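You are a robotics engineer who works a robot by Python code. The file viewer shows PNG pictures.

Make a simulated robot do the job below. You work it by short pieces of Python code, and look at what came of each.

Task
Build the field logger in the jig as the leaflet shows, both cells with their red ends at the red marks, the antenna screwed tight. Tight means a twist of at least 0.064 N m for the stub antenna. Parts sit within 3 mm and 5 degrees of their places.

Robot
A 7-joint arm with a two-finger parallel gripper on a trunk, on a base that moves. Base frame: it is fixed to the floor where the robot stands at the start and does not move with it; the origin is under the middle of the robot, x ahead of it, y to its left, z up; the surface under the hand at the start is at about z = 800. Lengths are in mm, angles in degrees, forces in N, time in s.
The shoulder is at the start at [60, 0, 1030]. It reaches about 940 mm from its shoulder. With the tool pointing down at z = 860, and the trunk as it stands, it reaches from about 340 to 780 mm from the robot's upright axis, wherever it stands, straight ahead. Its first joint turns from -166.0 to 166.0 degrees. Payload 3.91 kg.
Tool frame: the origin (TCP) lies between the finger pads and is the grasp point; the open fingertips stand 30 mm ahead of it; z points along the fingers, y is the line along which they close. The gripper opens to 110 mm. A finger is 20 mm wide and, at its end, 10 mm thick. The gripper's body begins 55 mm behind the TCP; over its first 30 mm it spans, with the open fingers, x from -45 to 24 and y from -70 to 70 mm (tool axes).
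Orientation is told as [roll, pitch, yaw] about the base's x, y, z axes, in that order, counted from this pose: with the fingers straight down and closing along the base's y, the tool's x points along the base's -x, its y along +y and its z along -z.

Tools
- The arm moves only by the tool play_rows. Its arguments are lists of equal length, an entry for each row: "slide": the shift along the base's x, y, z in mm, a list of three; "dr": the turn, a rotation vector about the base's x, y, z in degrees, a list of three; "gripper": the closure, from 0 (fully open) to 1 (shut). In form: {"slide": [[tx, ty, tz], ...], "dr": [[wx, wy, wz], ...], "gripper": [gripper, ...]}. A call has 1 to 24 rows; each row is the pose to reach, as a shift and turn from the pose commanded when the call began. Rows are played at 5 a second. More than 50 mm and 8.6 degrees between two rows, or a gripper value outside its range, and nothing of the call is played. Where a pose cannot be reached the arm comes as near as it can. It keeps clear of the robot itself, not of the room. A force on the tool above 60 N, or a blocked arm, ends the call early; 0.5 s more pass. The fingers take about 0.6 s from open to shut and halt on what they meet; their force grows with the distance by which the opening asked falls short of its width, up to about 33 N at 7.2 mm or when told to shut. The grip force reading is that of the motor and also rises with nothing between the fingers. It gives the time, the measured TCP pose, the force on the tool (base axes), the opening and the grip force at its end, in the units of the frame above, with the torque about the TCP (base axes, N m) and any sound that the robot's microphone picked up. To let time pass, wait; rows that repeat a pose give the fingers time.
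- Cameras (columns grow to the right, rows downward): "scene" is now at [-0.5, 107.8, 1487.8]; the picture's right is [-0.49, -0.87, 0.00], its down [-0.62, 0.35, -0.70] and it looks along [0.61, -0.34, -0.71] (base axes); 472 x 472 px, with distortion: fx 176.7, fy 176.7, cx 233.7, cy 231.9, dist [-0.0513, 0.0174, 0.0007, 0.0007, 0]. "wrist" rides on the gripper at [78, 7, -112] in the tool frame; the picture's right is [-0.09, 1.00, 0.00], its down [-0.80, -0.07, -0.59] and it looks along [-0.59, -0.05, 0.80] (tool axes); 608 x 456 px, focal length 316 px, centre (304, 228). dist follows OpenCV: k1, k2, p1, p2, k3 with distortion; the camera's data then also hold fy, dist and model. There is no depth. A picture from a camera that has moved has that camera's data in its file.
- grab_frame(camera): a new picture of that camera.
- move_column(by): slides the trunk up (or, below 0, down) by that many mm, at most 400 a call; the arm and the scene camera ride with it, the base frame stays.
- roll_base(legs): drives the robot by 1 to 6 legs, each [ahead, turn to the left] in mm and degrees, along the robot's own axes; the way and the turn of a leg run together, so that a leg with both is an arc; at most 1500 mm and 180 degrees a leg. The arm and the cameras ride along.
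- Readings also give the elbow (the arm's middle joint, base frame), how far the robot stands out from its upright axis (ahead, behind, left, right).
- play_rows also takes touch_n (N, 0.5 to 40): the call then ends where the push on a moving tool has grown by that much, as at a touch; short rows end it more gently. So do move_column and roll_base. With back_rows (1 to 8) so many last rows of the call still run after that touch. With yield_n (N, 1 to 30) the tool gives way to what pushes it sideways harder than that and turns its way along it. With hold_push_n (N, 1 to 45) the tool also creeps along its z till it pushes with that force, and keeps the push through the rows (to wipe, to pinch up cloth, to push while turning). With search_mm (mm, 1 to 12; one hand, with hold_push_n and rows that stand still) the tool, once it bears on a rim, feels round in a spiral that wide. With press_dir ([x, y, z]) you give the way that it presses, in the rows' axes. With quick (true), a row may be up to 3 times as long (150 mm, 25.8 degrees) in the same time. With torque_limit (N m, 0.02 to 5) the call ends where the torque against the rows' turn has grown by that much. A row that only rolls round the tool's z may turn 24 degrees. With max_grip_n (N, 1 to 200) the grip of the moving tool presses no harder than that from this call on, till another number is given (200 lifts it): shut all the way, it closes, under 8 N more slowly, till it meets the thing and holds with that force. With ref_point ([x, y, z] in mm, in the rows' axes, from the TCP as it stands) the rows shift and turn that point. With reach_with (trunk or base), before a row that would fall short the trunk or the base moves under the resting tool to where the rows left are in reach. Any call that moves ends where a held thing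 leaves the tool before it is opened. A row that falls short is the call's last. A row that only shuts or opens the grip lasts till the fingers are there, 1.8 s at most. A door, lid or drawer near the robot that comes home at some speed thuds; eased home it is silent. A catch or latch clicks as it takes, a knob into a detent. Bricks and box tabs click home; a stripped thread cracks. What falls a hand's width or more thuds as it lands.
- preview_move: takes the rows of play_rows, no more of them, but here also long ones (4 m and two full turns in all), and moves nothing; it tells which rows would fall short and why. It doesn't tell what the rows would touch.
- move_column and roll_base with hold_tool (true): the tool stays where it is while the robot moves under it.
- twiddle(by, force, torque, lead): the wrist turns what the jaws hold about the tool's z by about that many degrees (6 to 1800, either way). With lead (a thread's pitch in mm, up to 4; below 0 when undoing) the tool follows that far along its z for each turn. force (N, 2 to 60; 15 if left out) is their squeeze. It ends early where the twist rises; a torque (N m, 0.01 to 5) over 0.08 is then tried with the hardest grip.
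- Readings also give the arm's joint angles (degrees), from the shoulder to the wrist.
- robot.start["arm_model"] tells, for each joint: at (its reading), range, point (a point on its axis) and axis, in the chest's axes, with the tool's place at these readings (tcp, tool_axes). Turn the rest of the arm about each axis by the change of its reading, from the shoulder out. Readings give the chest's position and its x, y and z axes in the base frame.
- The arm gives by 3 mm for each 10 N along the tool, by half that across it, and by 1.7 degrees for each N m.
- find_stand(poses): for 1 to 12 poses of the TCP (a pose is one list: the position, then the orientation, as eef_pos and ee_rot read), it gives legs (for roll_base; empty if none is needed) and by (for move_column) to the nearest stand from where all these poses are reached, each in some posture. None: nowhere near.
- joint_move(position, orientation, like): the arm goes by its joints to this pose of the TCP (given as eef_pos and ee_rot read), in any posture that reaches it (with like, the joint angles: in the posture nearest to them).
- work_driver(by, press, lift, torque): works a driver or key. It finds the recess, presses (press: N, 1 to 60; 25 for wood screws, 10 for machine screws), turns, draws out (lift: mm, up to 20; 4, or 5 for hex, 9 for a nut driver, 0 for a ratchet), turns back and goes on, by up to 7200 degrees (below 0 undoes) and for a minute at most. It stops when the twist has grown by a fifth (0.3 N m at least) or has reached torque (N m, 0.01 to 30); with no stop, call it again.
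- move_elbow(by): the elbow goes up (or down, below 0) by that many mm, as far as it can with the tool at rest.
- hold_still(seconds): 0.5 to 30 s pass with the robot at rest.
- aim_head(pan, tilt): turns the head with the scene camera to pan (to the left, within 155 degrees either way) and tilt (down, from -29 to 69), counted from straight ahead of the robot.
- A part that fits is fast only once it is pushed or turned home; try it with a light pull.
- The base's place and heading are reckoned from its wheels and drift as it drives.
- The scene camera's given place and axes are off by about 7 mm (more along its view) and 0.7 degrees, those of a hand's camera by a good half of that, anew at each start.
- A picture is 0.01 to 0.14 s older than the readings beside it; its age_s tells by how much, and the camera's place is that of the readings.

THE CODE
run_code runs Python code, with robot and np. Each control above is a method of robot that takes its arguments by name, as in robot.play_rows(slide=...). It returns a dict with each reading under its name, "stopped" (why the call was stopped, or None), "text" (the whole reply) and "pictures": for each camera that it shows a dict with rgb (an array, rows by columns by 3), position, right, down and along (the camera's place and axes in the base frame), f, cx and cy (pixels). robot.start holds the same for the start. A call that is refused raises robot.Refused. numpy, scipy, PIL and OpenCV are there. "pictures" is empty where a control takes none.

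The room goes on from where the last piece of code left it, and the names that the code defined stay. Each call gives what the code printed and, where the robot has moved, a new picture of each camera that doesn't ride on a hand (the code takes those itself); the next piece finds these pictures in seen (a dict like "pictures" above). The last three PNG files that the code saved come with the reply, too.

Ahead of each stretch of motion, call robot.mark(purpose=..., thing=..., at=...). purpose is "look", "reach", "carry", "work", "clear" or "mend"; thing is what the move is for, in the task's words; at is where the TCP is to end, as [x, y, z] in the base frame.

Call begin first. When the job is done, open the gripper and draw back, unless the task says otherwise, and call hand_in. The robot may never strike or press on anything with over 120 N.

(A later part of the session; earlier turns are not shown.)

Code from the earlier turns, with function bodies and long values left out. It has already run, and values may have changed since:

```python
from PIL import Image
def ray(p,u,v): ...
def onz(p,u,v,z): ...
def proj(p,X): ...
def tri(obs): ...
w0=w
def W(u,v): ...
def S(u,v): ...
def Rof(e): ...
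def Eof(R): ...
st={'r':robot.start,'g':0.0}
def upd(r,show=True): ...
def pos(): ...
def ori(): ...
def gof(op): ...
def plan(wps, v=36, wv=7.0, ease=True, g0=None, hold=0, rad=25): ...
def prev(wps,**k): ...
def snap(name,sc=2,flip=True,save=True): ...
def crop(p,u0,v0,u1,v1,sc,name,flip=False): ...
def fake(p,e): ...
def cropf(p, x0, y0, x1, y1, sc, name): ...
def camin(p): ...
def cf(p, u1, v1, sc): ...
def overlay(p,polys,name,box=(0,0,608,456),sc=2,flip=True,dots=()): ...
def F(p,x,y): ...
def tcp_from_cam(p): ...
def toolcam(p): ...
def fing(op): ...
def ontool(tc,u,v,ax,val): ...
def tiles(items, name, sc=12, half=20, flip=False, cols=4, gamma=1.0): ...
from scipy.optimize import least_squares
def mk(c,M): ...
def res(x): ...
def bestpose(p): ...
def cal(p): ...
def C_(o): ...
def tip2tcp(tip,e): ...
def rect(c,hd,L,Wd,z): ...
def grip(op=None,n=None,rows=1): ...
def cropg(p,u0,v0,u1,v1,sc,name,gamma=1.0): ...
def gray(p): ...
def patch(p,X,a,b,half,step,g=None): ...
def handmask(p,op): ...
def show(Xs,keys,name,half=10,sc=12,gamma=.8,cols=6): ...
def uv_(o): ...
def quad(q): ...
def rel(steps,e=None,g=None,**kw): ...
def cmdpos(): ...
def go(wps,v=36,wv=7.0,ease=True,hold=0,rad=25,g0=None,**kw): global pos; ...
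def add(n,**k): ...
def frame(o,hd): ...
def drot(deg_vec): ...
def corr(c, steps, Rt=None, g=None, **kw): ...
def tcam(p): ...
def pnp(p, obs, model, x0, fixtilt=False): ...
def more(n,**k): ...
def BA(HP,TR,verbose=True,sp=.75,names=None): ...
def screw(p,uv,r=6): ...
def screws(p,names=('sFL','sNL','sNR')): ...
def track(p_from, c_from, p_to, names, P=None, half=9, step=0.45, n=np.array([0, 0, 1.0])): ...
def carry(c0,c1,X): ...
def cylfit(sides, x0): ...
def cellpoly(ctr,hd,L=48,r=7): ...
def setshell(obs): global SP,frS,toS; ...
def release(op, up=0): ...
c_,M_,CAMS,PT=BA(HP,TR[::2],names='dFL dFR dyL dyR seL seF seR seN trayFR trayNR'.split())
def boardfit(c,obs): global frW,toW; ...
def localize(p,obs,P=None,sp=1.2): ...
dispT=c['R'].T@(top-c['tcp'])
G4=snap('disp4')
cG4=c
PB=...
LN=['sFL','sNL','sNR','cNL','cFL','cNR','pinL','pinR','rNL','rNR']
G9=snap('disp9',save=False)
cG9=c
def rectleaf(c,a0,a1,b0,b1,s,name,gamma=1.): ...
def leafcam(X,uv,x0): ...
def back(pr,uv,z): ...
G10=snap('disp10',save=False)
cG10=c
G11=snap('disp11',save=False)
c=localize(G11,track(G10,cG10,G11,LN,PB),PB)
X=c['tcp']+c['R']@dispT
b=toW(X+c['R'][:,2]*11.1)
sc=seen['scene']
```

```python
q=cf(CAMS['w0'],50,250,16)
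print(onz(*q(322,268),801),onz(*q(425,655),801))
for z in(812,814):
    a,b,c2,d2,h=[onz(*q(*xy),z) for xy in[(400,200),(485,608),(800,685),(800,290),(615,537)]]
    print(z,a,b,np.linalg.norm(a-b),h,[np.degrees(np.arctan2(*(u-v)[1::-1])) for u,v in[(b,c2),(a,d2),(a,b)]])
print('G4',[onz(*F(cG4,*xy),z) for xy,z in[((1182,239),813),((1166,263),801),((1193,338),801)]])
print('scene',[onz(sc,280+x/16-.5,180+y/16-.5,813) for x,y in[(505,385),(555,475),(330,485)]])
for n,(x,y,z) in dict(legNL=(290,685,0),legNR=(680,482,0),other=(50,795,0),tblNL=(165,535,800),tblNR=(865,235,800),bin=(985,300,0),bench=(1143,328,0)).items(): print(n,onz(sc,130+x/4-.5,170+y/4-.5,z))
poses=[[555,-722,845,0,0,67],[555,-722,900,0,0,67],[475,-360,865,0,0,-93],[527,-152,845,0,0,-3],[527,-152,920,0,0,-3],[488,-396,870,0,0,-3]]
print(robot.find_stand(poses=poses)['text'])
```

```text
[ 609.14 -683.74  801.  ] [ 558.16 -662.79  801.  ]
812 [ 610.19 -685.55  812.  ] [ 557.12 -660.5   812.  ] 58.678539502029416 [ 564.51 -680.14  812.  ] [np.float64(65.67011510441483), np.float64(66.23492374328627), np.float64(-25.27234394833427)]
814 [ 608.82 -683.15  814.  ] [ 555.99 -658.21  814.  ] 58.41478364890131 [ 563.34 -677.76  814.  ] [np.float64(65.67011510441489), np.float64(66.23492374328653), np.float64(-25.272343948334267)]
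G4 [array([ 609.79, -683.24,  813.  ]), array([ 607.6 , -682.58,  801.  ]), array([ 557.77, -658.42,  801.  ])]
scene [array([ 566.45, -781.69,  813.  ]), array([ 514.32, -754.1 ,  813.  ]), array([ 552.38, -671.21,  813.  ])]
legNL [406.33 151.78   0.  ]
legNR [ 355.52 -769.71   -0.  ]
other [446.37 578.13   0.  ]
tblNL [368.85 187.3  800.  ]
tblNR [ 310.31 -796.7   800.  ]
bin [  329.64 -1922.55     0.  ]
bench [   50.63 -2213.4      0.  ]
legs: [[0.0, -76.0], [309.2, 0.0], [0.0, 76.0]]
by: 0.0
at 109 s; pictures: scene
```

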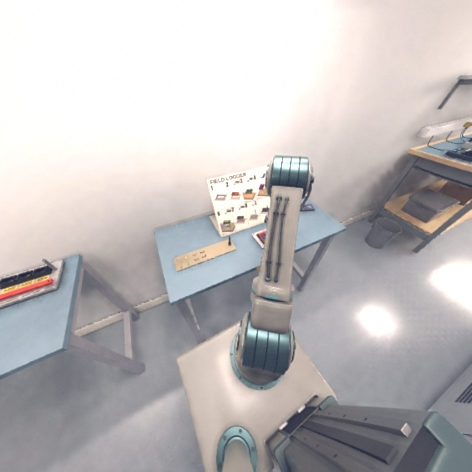

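```python
robot.mark(purpose='clear',thing='display',at=[470,-385,935])
release(44,7.5)
p0=pos()
go([(p0+[0,0,30],None,gof(44)),([472,-388,935],[0,0,25],gof(80))],v=22,wv=7,rad=10)
H0=snap('inside')
robot.mark(purpose='reach',thing='lid (drive beside it)',at=[503,-686,935])
r=upd(robot.roll_base(legs=[[0,-84],[300,0],[0,84]]));print(r['robot x, y, heading'],r['time_s'])
H1=snap('lid1')
```

```text
eef_pos: [465.9, -377.3, 859.5] | ee_rot: [0.2, 0.1, -3.5] | contact_force: [0.0, 0.0, -0.2] | mean force: [0.0, -0.45, -0.05] | wrist_torque: [-0.01, -0.02, 0.03] | opening: 44.1 | grasp_force: 0.1 | joint angles: [39.8, 41.9, -4.6, 93.7, 4.5, 44.6, -42.9] | joints allow a turn about the tool's z of: [250.0, -170.0] | STOP: None
eef_pos: [472.5, -389.9, 933.7] | ee_rot: [0.0, 0.0, 25.0] | contact_force: [-0.1, 1.0, 0.8] | wrist_torque: [-0.04, -0.01, -0.01] | opening: 80.1 | grasp_force: 0.1 | joint angles: [44.7, 37.2, 2.0, 88.2, -1.5, 54.7, -67.3] | joints allow a turn about the tool's z of: [280.0, -140.0] | STOP: None
eef_pos: [468.5, -702.0, 933.4] | ee_rot: [0.0, 0.1, 23.1] | contact_force: [0.2, 0.5, -0.9] | wrist_torque: [0.03, 0.02, 0.01] | opening: 80.1 | grasp_force: 0.0 | joint angles: [44.6, 37.0, 2.0, 88.3, -1.5, 54.7, -67.1] | STOP: None
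[9.4, -297.0, -1.9] 121.5
at 122 s; pictures: scene, inside.png, lid1.png
```

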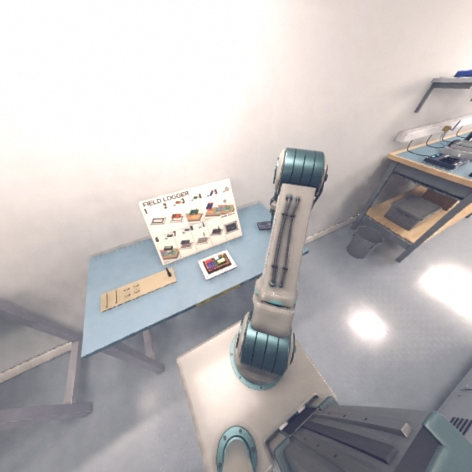

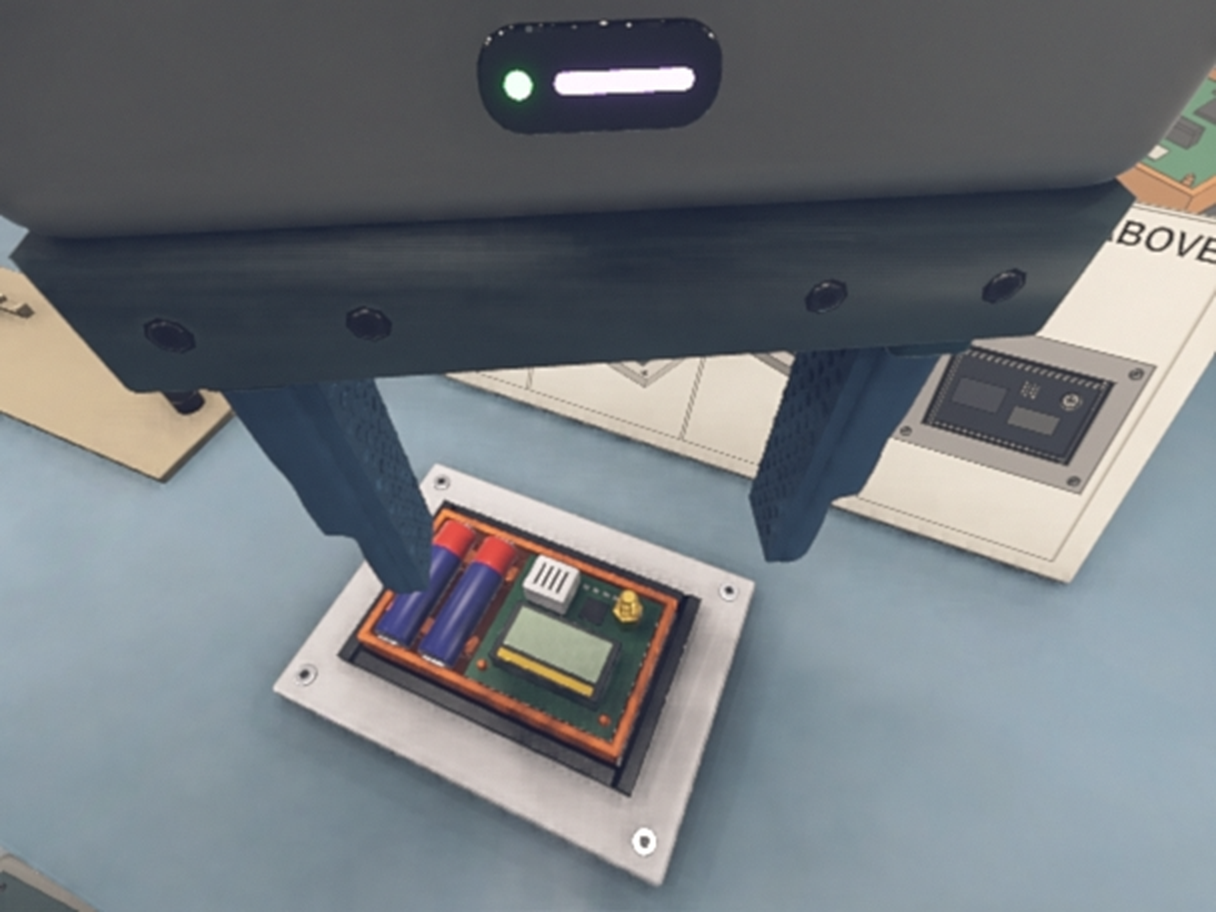

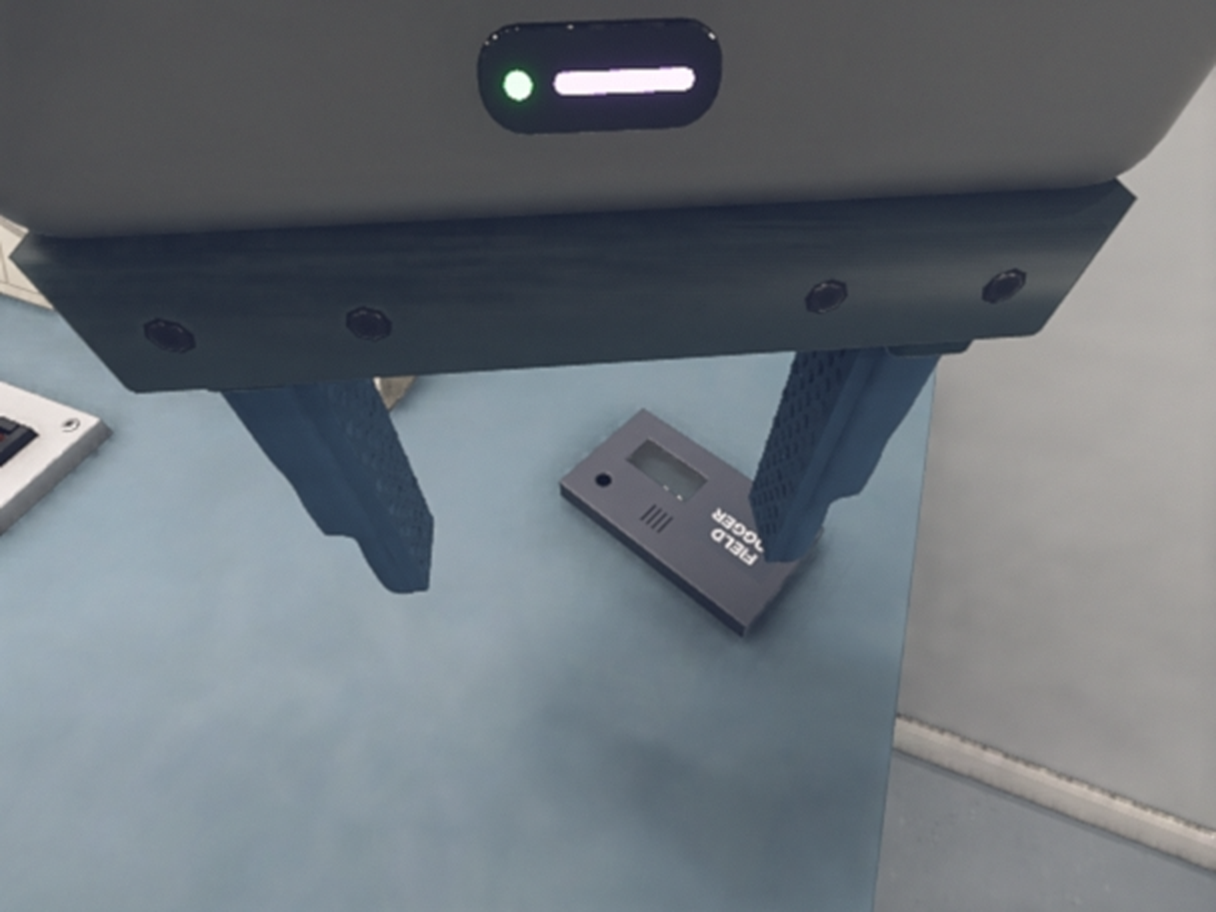

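```python
cH1=cal(H1);cropg(H1,185,130,335,260,8,'a',.6)
print([onz(*F(cH1,*xy),813) for xy in[(644,407),(560,481),(746,627),(603,479)]],onz(*F(cH1,70,424),811),onz(*F(cH1,101,419),809))
cH0=localize(H0,track(G4,cG4,H0,['sFL','sNL','sNR','cNL','cFL','cNR'],PT))
print(onz(*F(cH0,729,591),810.5),onz(*F(cH0,754,582),808.5))
cropg(H0,250,65,440,215,7,'b',.8)
```

```text
[array([ 591.13, -685.09,  813.  ]), array([ 538.78, -661.8 ,  813.  ]), array([ 498.13, -751.25,  813.  ]), array([ 545.56, -679.36,  813.  ])] [ 499.66 -430.68  811.  ] [ 507.54 -439.72  809.  ]
loc [ 0.51 -0.41  0.94  0.    0.    0.02] n 6 max px 0.32 tcp [ 472.18 -391.06  934.09] [-0.    0.01 25.02]
[ 517.  -428.8  810.5] [ 525.19 -437.43  808.5 ]
at 122 s; pictures: a.png, b.png
```

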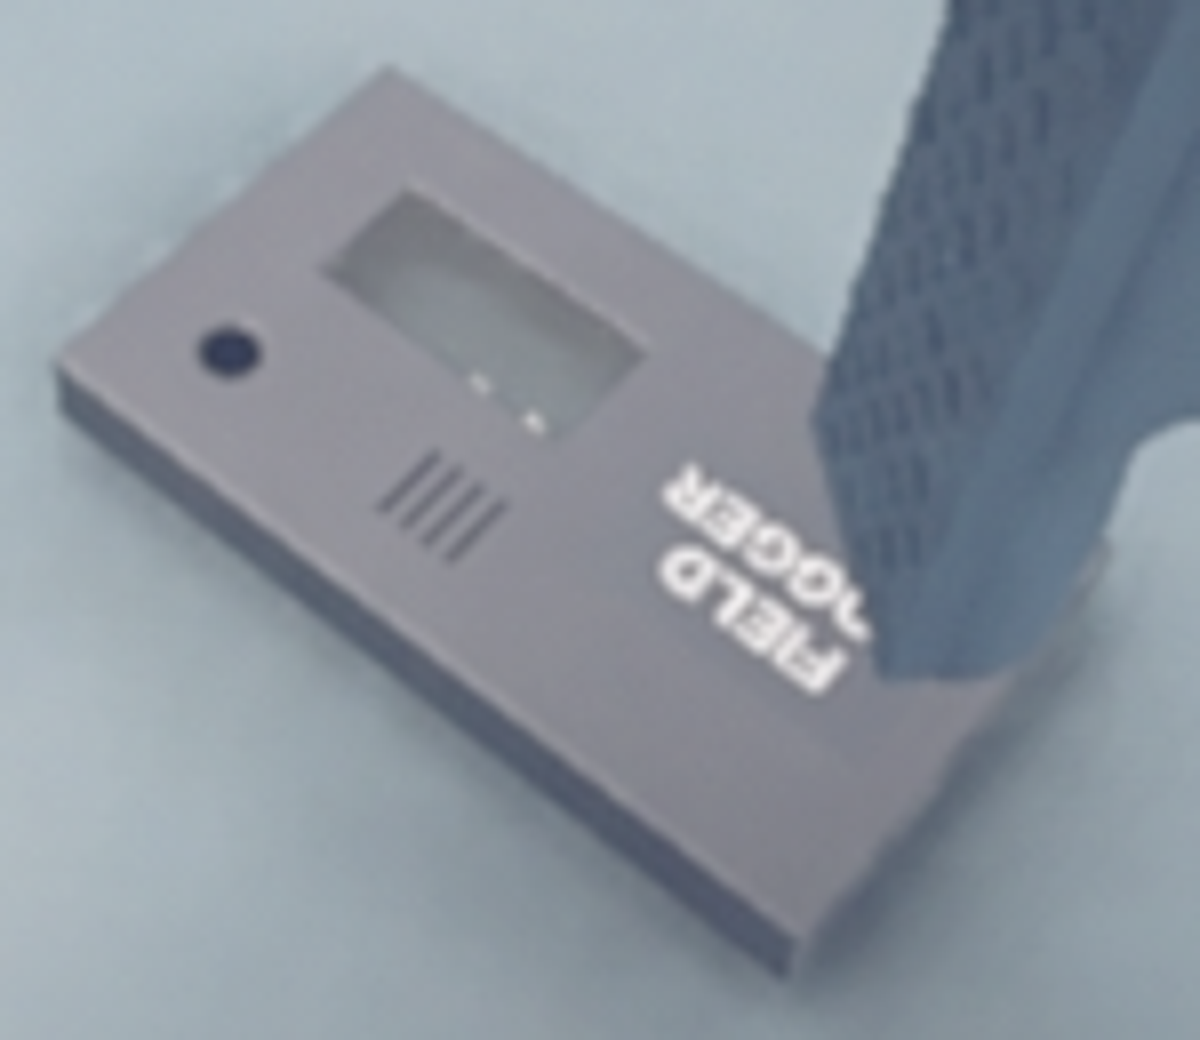

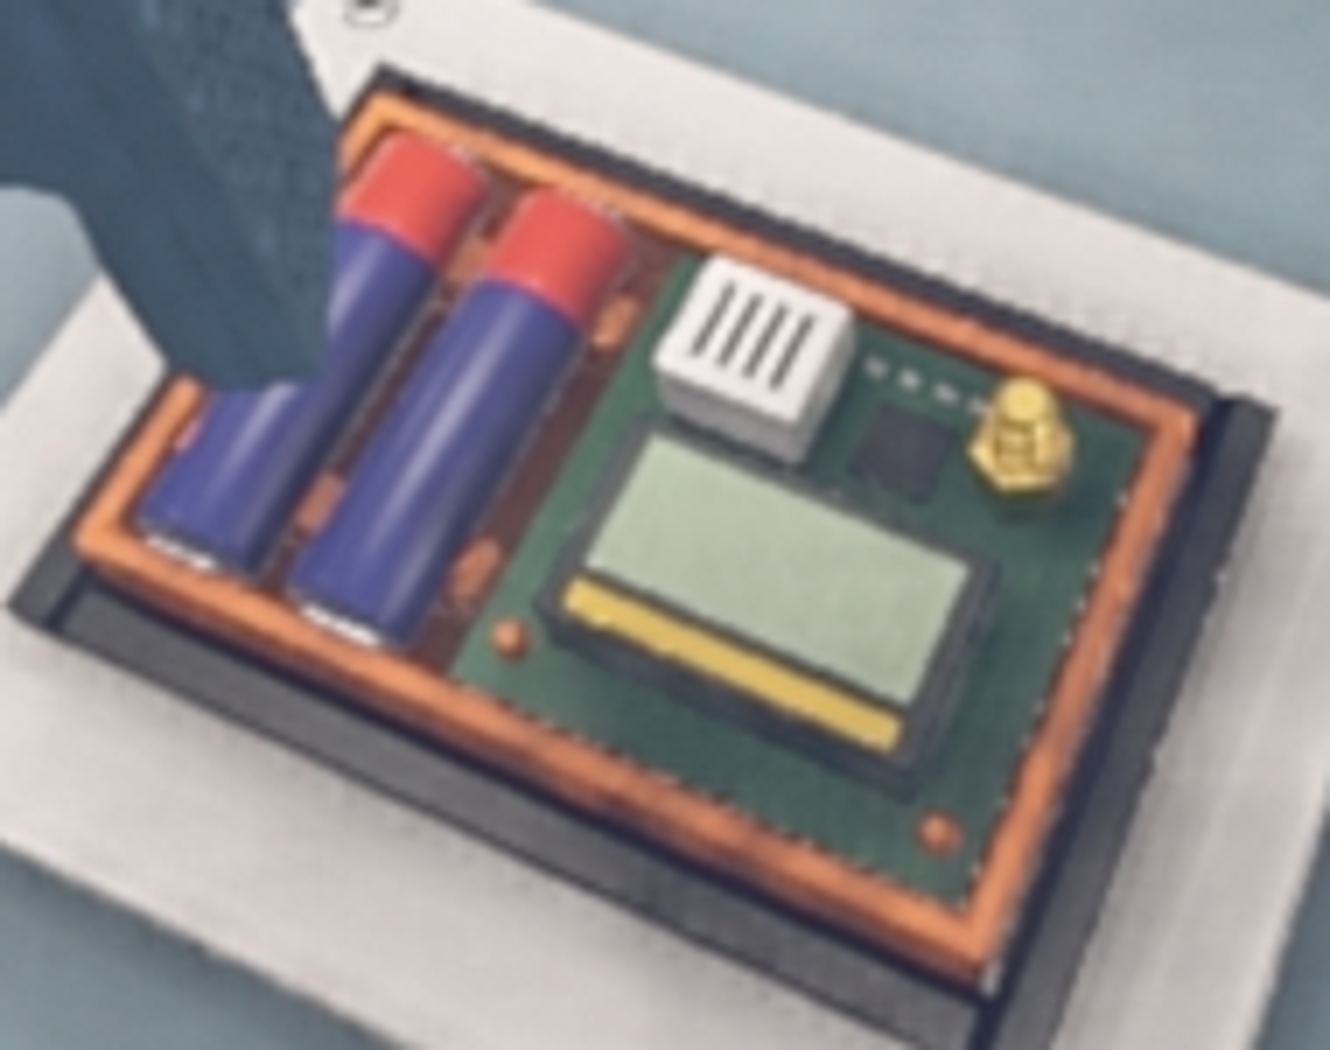

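```python
robot.mark(purpose='reach',thing='lid',at=[544.6,-718.2,838])
wps=[([535,-716,895],[0,0,58],gof(76)),([544.6,-718.2,868],[0,0,65.6],gof(74))]
prev(wps,v=25)
go(wps,v=25,rad=15)
H2=snap('lid2');cropg(H2,205,30,425,270,5,'a',.7)
```

```text
9 every row is in reach
eef_pos: [545.5, -719.5, 867.8] | ee_rot: [0.1, 0.0, 65.6] | contact_force: [-1.0, -0.4, 0.6] | wrist_torque: [0.01, -0.01, 0.01] | opening: 74.8 | grasp_force: 0.0 | joint angles: [45.9, 52.0, 11.4, 72.4, -10.8, 56.6, -100.4] | joints allow a turn about the tool's z of: [310.0, -90.0] | STOP: None
at 124 s; pictures: scene, lid2.png, a.png
```

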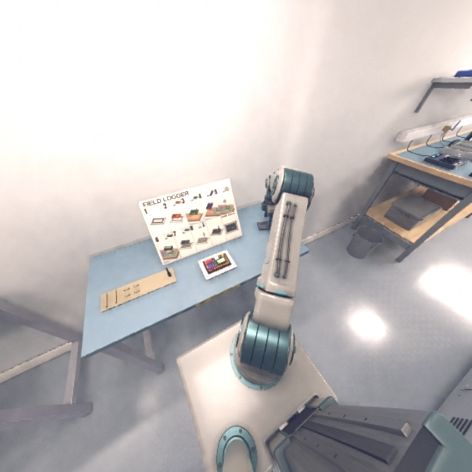

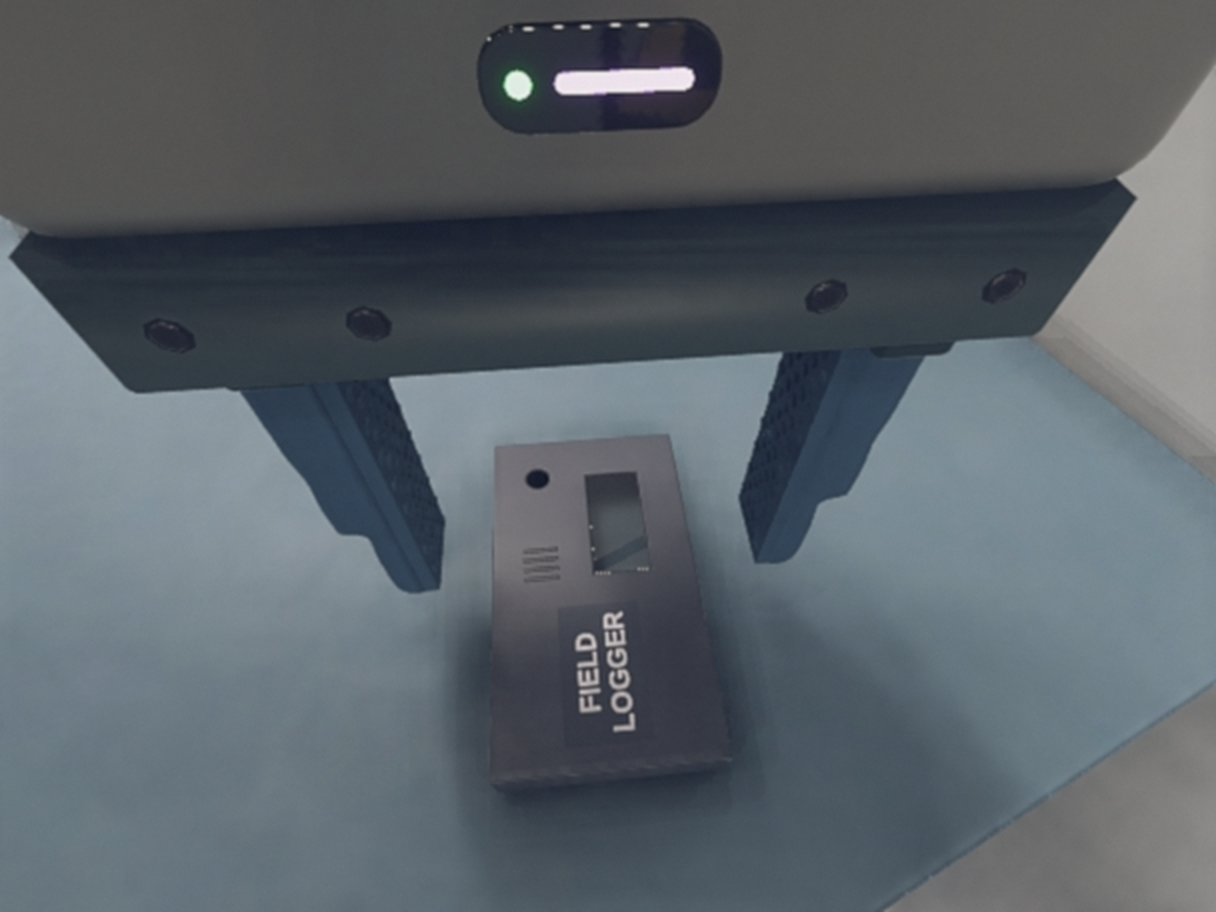

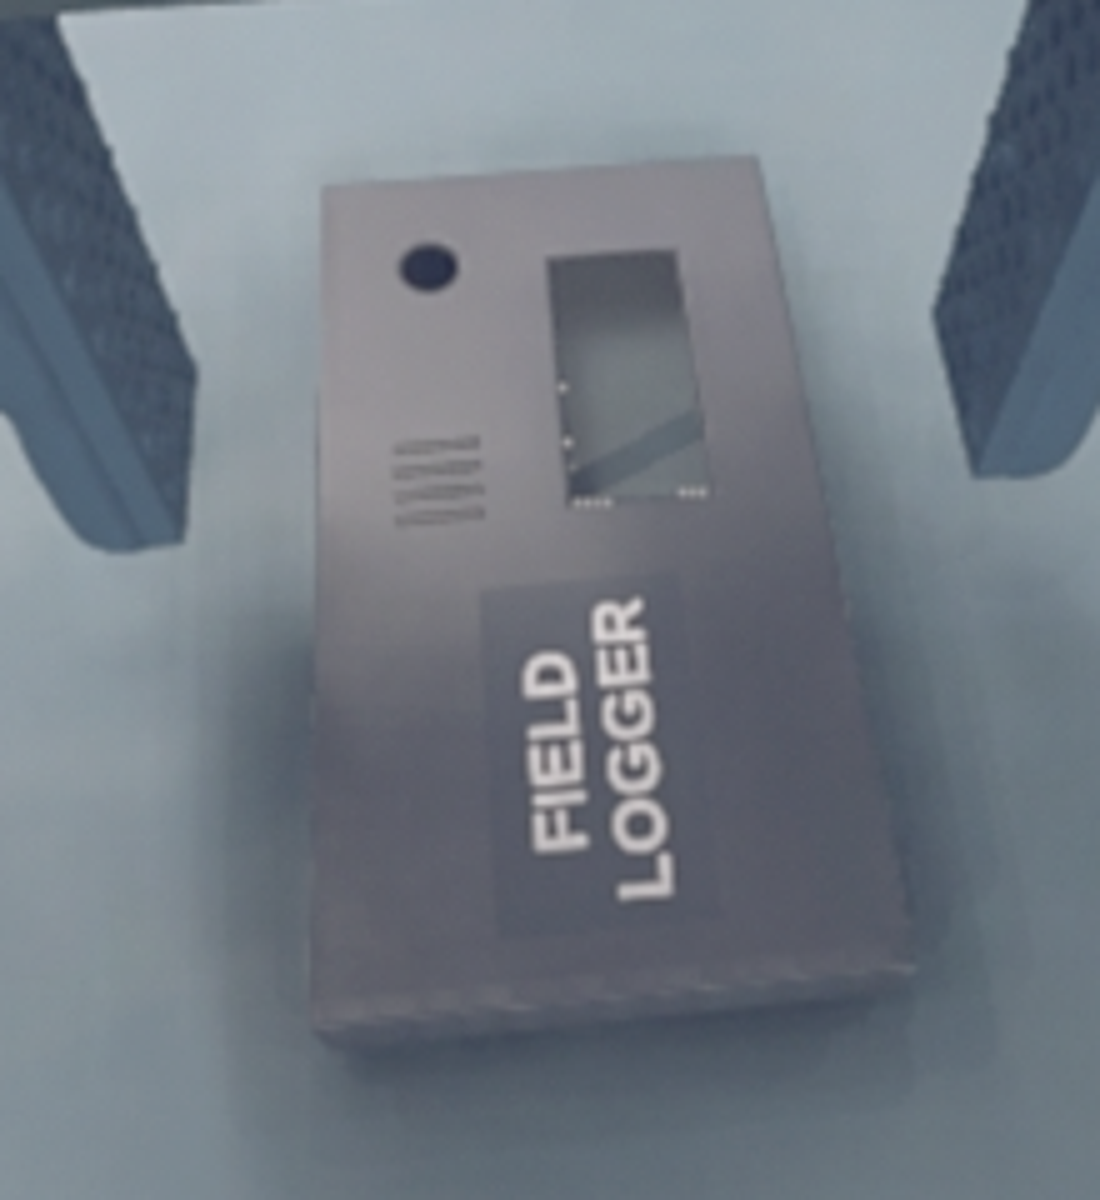

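```python
cH2=cal(H2);a=cf(cH1,335,260,8);b=cf(cH2,425,270,5)
for n,o in dict(A=[a(390,63),b(757,155)],B=[a(55,360),b(324,185)],C=[a(800,935),b(312,1032)],hole=[a(230,353),b(429,268)],w1=[a(318,267),b(545,258)],w2=[a(407,187),b(678,249)],w3=[a(650,354),b(715,495)],vent=[a(443,506),b(439,481)]).items(): print(n,tri(o))
for z in(810,811,812,813): print(z,quad([onz(*b(*xy),z) for xy in[(324,185),(757,155),(918,972),(312,1032)]]))
print('bottom',[(z,onz(*a(57,410),z),onz(*a(790,985),z)) for z in(799,801,803)],onz(*a(55,360),812),onz(*a(800,935),812),cH2['tcp'])
```

```text
A (array([ 592.65, -684.44,  810.94]), [array([0.1, 0.3]), array([ 0.1, -0.4])])
B (array([ 540.28, -660.75,  810.66]), [array([0.2, 0.7]), array([ 0.3, -0.9])])
C (array([ 499.59, -751.59,  810.5 ]), [array([-0.2, -0.2]), array([-0.1,  0.5])])
hole (array([ 546.8 , -679.08,  810.58]), [array([0.1, 0.3]), array([ 0.1, -0.4])])
w1 (array([ 560.25, -685.25,  811.4 ]), [array([0., 0.]), array([ 0., -0.])])
w2 (array([ 576.35, -691.23,  809.12]), [array([0.1, 0.2]), array([ 0.1, -0.3])])
w3 (array([ 561.95, -723.25,  809.22]), [array([0.2, 0.3]), array([ 0.1, -0.6])])
vent (array([ 534.78, -706.68,  811.03]), [array([0.1, 0.2]), array([ 0.1, -0.4])])
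810 (array([ 546.47, -717.66,  810.  ]), array([100.92,  57.73, 100.86,  58.  ]), array([-24.22, -24.53, -24.07, -24.48]))
811 (array([ 546.26, -718.08,  811.  ]), array([100.31,  57.38, 100.25,  57.65]), array([-24.22, -24.53, -24.07, -24.48]))
812 (array([ 546.04, -718.51,  812.  ]), array([99.7 , 57.03, 99.64, 57.3 ]), array([-24.22, -24.53, -24.07, -24.48]))
813 (array([ 545.82, -718.93,  813.  ]), array([99.09, 56.69, 99.04, 56.95]), array([-24.22, -24.53, -24.07, -24.48]))
bottom [(799, array([ 540.49, -660.41,  799.  ]), array([ 499.45, -752.53,  799.  ])), (801, array([ 539.31, -660.97,  801.  ]), array([ 498.61, -752.34,  801.  ])), (803, array([ 538.13, -661.53,  803.  ]), array([ 497.77, -752.14,  803.  ]))] [ 538.87 -661.59  812.  ] [ 499.06 -751.26  812.  ] [ 545.54 -720.78  867.83]
at 124 s; pictures: none, as the robot has not moved
```

```python
zl=810.6
lq=[onz(*b(*xy),zl) for xy in[(324,185),(757,155),(918,972),(312,1032)]];lc=np.mean(lq,0)
PL=dict(hole=onz(*b(429,268),zl),A=lq[1],B=lq[0],w1=onz(*b(545,258),zl),w2=onz(*b(678,249),zl),vent=onz(*b(439,481),zl),t1=onz(*b(640,885),zl),t2=onz(*b(560,840),zl),t3=onz(*b(618,615),zl),t4=onz(*b(552,670),zl))
tg=np.r_[lc[:2],835.5]
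corr(cH2,[tg+[0,0,14],tg],[0,0,65.7],gof(66),v=7,rad=3,touch_n=4)
H3=snap('lid3',save=False)
c=localize(H3,track(H2,cH2,H3,list(PL),PL),PL);cH3=c;print(c['tcp']-tg)
if abs(c['tcp']-tg).max()<2 and st['r']['stopped'] is None:
    grip(n=200)
H4=snap('lid4',save=False);cropg(H4,205,30,425,280,5,'a',.7)
```

```text
eef_pos: [545.7, -716.3, 836.1] | ee_rot: [0.2, 0.0, 65.6] | contact_force: [0.3, -0.1, 0.5] | wrist_torque: [-0.03, -0.01, 0.0] | opening: 66.3 | grasp_force: 0.1 | joint angles: [45.5, 54.6, 11.0, 73.0, -11.2, 53.4, -99.9] | joints allow a turn about the tool's z of: [310.0, -90.0] | STOP: None
drop vent 1.2
loc [ 1.69 -0.33 -0.47  0.01 -0.    0.03] n 9 max px 0.3 tcp [ 546.79 -718.01  835.64] [ 0.12 -0.   65.63]
[ 0.44 -0.1   0.14]
eef_pos: [545.9, -716.5, 836.0] | ee_rot: [0.1, 0.0, 65.5] | contact_force: [-0.5, 0.4, 0.8] | mean force: [-0.07, -0.11, -0.16] | wrist_torque: [0.01, 0.07, 0.03] | opening: 56.8 | grasp_force: 33.0 | joint angles: [45.4, 54.7, 11.0, 72.9, -11.2, 53.5, -99.9] | joints allow a turn about the tool's z of: [310.0, -90.0] | STOP: None
at 127 s; pictures: scene, a.png
```

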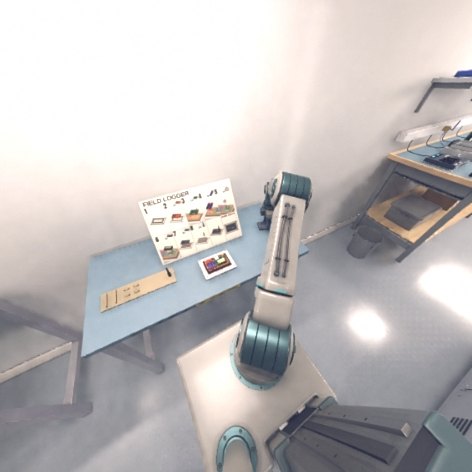

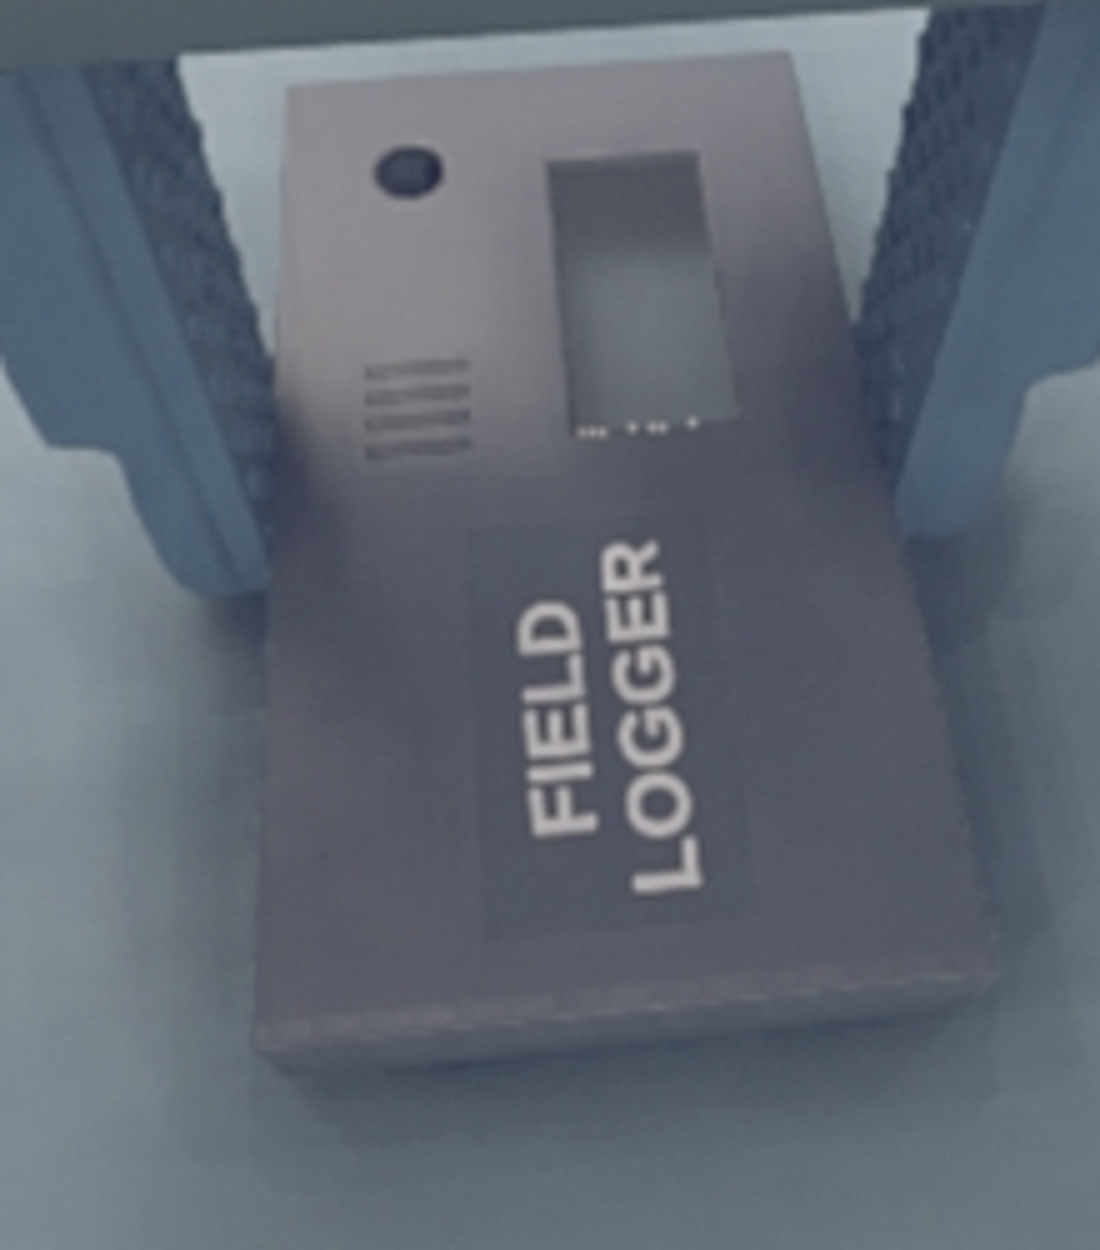

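```python
tc=tcam(H4);q=cf(tc,425,280,5)
LT=[ontool(*q(*xy),2,25.04) for xy in[(288,88),(790,50),(1001,978),(252,1050)]];holeT=ontool(*q(409,172),2,25.04);print(np.array(LT),quad(LT),holeT)
q=cf(cH0,440,215,7);rq=[onz(*q(*xy),823.5) for xy in[(378,88),(1200,415),(980,978),(72,545)]];print(quad(rq),onz(*q(1022,397),841.2))
shOld=np.mean(rq,0);dr_=np.array([-17.5,-2.1,0])
lidT=np.mean(LT,0);e=[0,0,-93.4];tg=np.r_[(shOld+dr_-Rof(e)@lidT)[:2],888];print(tg)
robot.mark(purpose='carry',thing='lid onto the shell',at=[tg[0],tg[1],860])
p0=pos()
wps=[(p0+[-3,0,30],[0,0,63]),([490,-680,900],[0,0,25]),([440,-560,905],[0,0,-25]),([448,-420,900],[0,0,-72]),(tg,e)]
rows=plan(wps,v=36,wv=8.0,rad=30);print(len(rows['slide']),robot.preview_move(**rows)['text'])
go(wps,v=36,wv=8.0,rad=30)
H5=snap('lid5');cropg(H5,190,10,430,280,5,'a',.7)
```

```text
[[-49.78  28.88  25.04]
 [-50.55 -29.07  25.04]
 [ 50.35 -29.35  25.04]
 [ 50.15  28.91  25.04]] (array([ 0.04, -0.16, 25.04]), array([ 99.93,  57.95, 100.9 ,  58.26]), array([ 0.02, -0.76, -0.16,  0.2 ])) [-36.09  15.38  25.04]
(array([ 474.38, -359.65,  823.5 ]), array([ 58.89, 101.05,  59.17, 100.12]), array([-2.81, -3.74, -3.71, -3.9 ])) [ 488.48 -395.55  841.2 ]
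[ 457.04 -361.8   888.  ]
23 every row is in reach
eef_pos: [456.1, -361.0, 886.7] | ee_rot: [-0.1, -0.2, -93.4] | contact_force: [0.4, 0.6, -0.3] | wrist_torque: [-0.04, 0.01, 0.04] | opening: 56.8 | grasp_force: 33.1 | joint angles: [-13.5, 23.1, -23.6, 126.7, 16.5, 33.1, 69.2] | joints allow a turn about the tool's z of: [150.0, -320.0] | STOP: None
at 132 s; pictures: scene, lid5.png, a.png
```

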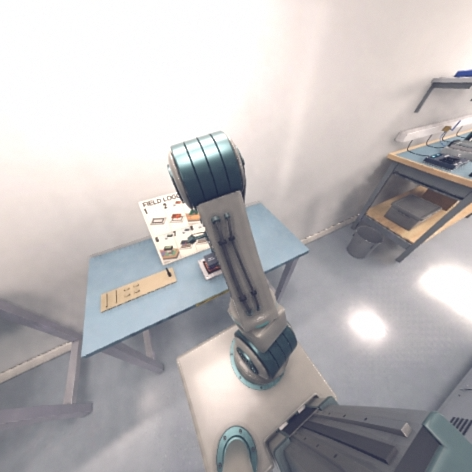

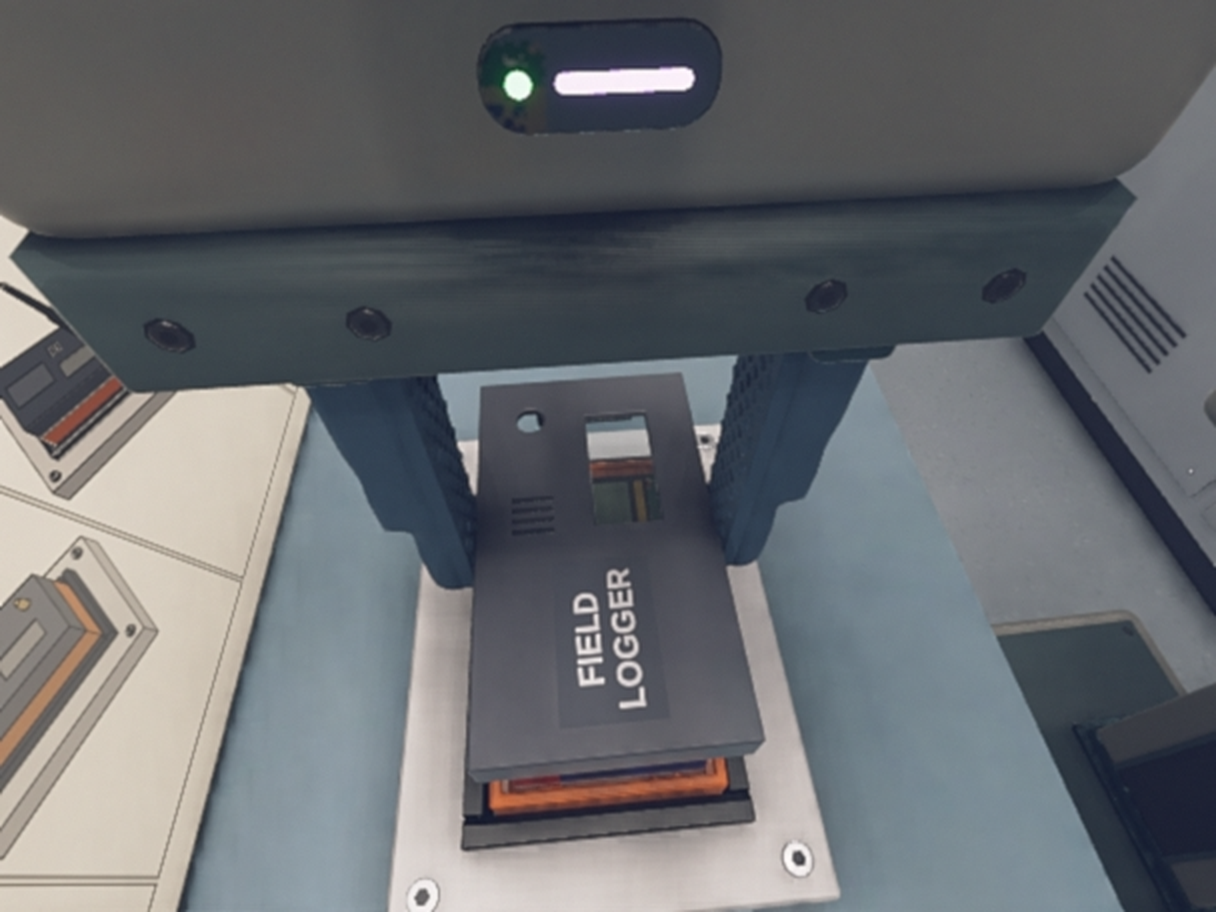

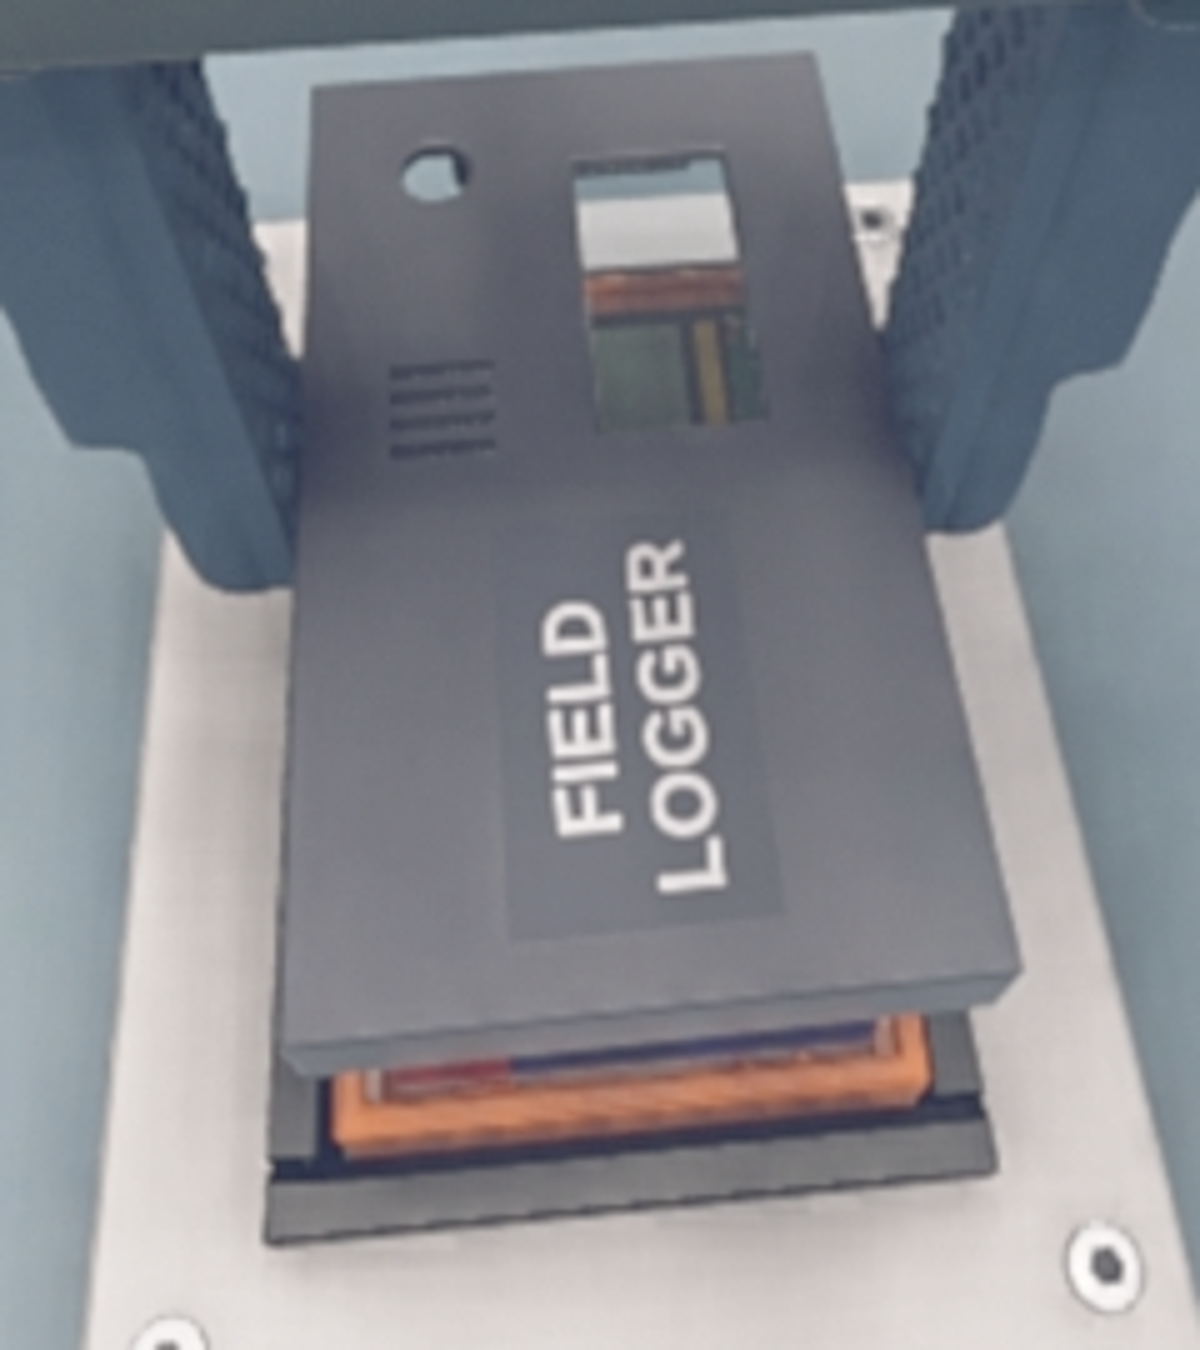

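```python
c=cal(H5);q=cf(c,430,280,5)
ob=dict(sFL=screw(c,uv_(F(c,421,896))),sNL=screw(c,uv_(F(c,798,858))),sNR=q(874,219),cNL=F(c,840,898))
def rigid(A,Bw):
    def f(x):
        a=np.radians(x[2]);R=np.array([[np.cos(a),-np.sin(a)],[np.sin(a),np.cos(a)]]);return ((A-[475,-360])@R.T+[475,-360]+x[:2]-Bw).ravel()
    s=least_squares(f,[0,0,0]);print(s.x,s.fun);a=np.radians(s.x[2]);R=np.array([[np.cos(a),-np.sin(a),0],[np.sin(a),np.cos(a),0],[0,0,1]])
    return (lambda X:(np.array(X)-[475,-360,0])@R.T+[475+s.x[0],-360+s.x[1],0]),s.x[2]
o2n,dh=rigid(np.array([PT[k][:2] for k in ob]),np.array([onz(*v,PT[k][2])[:2] for k,v in ob.items()]))
PN={k:o2n(v) for k,v in PT.items()}
c=localize(H5,ob,PN);cH5=c;q=cf(c,430,280,5)
toN,frN=frame(o2n(np.r_[shOld[:2],0]),-3.55+dh)
print('rim near end',toN(onz(*q(332,1140),823.5)),toN(onz(*q(935,1088),823.5)),'inner',toN(onz(*q(366,1103),823.5)),toN(onz(*q(898,1050),823.5)))
print('old rim',[toN(o2n(x)) for x in rq],'sma',toN(o2n([488.48,-395.55,841.2])))
tw=lambda c,X:c['tcp']+c['R']@X
print('lid',[toN(tw(c,x)) for x in LT],'hole',toN(tw(c,holeT)))
print('lid bottom near',toN(onz(*q(302,1076),c['tcp'][2]-36.3)),toN(onz(*q(996,1003),c['tcp'][2]-36.3)))
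print('display thru window',toN(onz(*q(692,322),832)),toN(onz(*q(722,320),832)))
```

```text
[-15.96  -0.47  -0.53] [ 0.39 -0.14  0.01  0.31  0.04 -0.32 -0.44  0.15]
loc [ 0.08  0.06  0.83  0.04 -0.01 -0.03] n 4 max px 0.58 tcp [ 457.65 -361.3   887.61] [ -0.07  -0.1  -93.43]
rim near end [ 29.17  50.01 823.5 ] [-29.36  50.22 823.5 ] inner [ 25.98  47.09 823.5 ] [-26.37  46.6  823.5 ]
old rim [array([ 29.68,  50.67, 823.5 ]), array([ 29.35, -50.37, 823.5 ]), array([-29.82, -50.21, 823.5 ]), array([-29.21,  49.91, 823.5 ])] sma [ 16.29 -34.95 841.2 ]
lid [array([ 28.72, -50.73, 862.62]), array([-29.21, -52.16, 862.69]), array([-30.64,  48.73, 862.51]), array([ 27.62,  49.2 , 862.44])] hole [ 15.07 -37.19 862.61]
lid bottom near [ 27.53  49.17 851.31] [-30.51  48.27 851.31]
display thru window [-14.21 -35.98 832.  ] [-17.99 -35.99 832.  ]
at 132 s; pictures: none, as the robot has not moved
```

```python
d=frN([.85,1.45,0])-frN([0,0,0]);d[2]=-17
rel([d],e=drot([0,0,-.6])@ori(),v=4,touch_n=4)
H6=snap('lid6',save=False)
PN['rNLn']=onz(*q(935,1088),823.5);PN['rFLn']=onz(*q(332,1140),823.5);PN['f1']=onz(*q(266,1240),814.5);PN['f2']=onz(*q(999,1168),814.5)
LN=['sFL','sNL','sNR','cNL','f1','f2']
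c=localize(H6,track(H5,cH5,H6,LN,PN),PN);cH6=c
print('lid',toN(tw(c,lidT)),[toN(tw(c,x)) for x in LT],'hole',toN(tw(c,holeT)))
cropg(H6,190,10,430,280,5,'a',.7);cropg(H6,315,220,370,270,20,'b',.7)
```

```text
eef_pos: [457.9, -359.9, 871.2] | ee_rot: [-0.1, -0.1, -93.9] | contact_force: [-0.4, 0.0, -0.2] | wrist_torque: [-0.01, 0.02, -0.01] | opening: 56.8 | grasp_force: 32.8 | joint angles: [-12.6, 25.4, -22.4, 126.8, 18.3, 30.9, 68.3] | joints allow a turn about the tool's z of: [150.0, -320.0] | STOP: None
lost sNR 0.6867375
loc [ 0.76  0.87 -0.21  0.01 -0.    0.  ] n 5 max px 0.32 tcp [ 459.61 -359.62  871.35] [ -0.1   -0.07 -93.89]
lid [  0.94   0.6  846.31] [array([ 30.14, -49.13, 846.32]), array([-27.8 , -50.09, 846.42]), array([-28.43,  50.81, 846.3 ]), array([ 29.83,  50.8 , 846.2 ])] hole [ 16.59 -35.48 846.33]
at 134 s; pictures: scene, a.png, b.png
```

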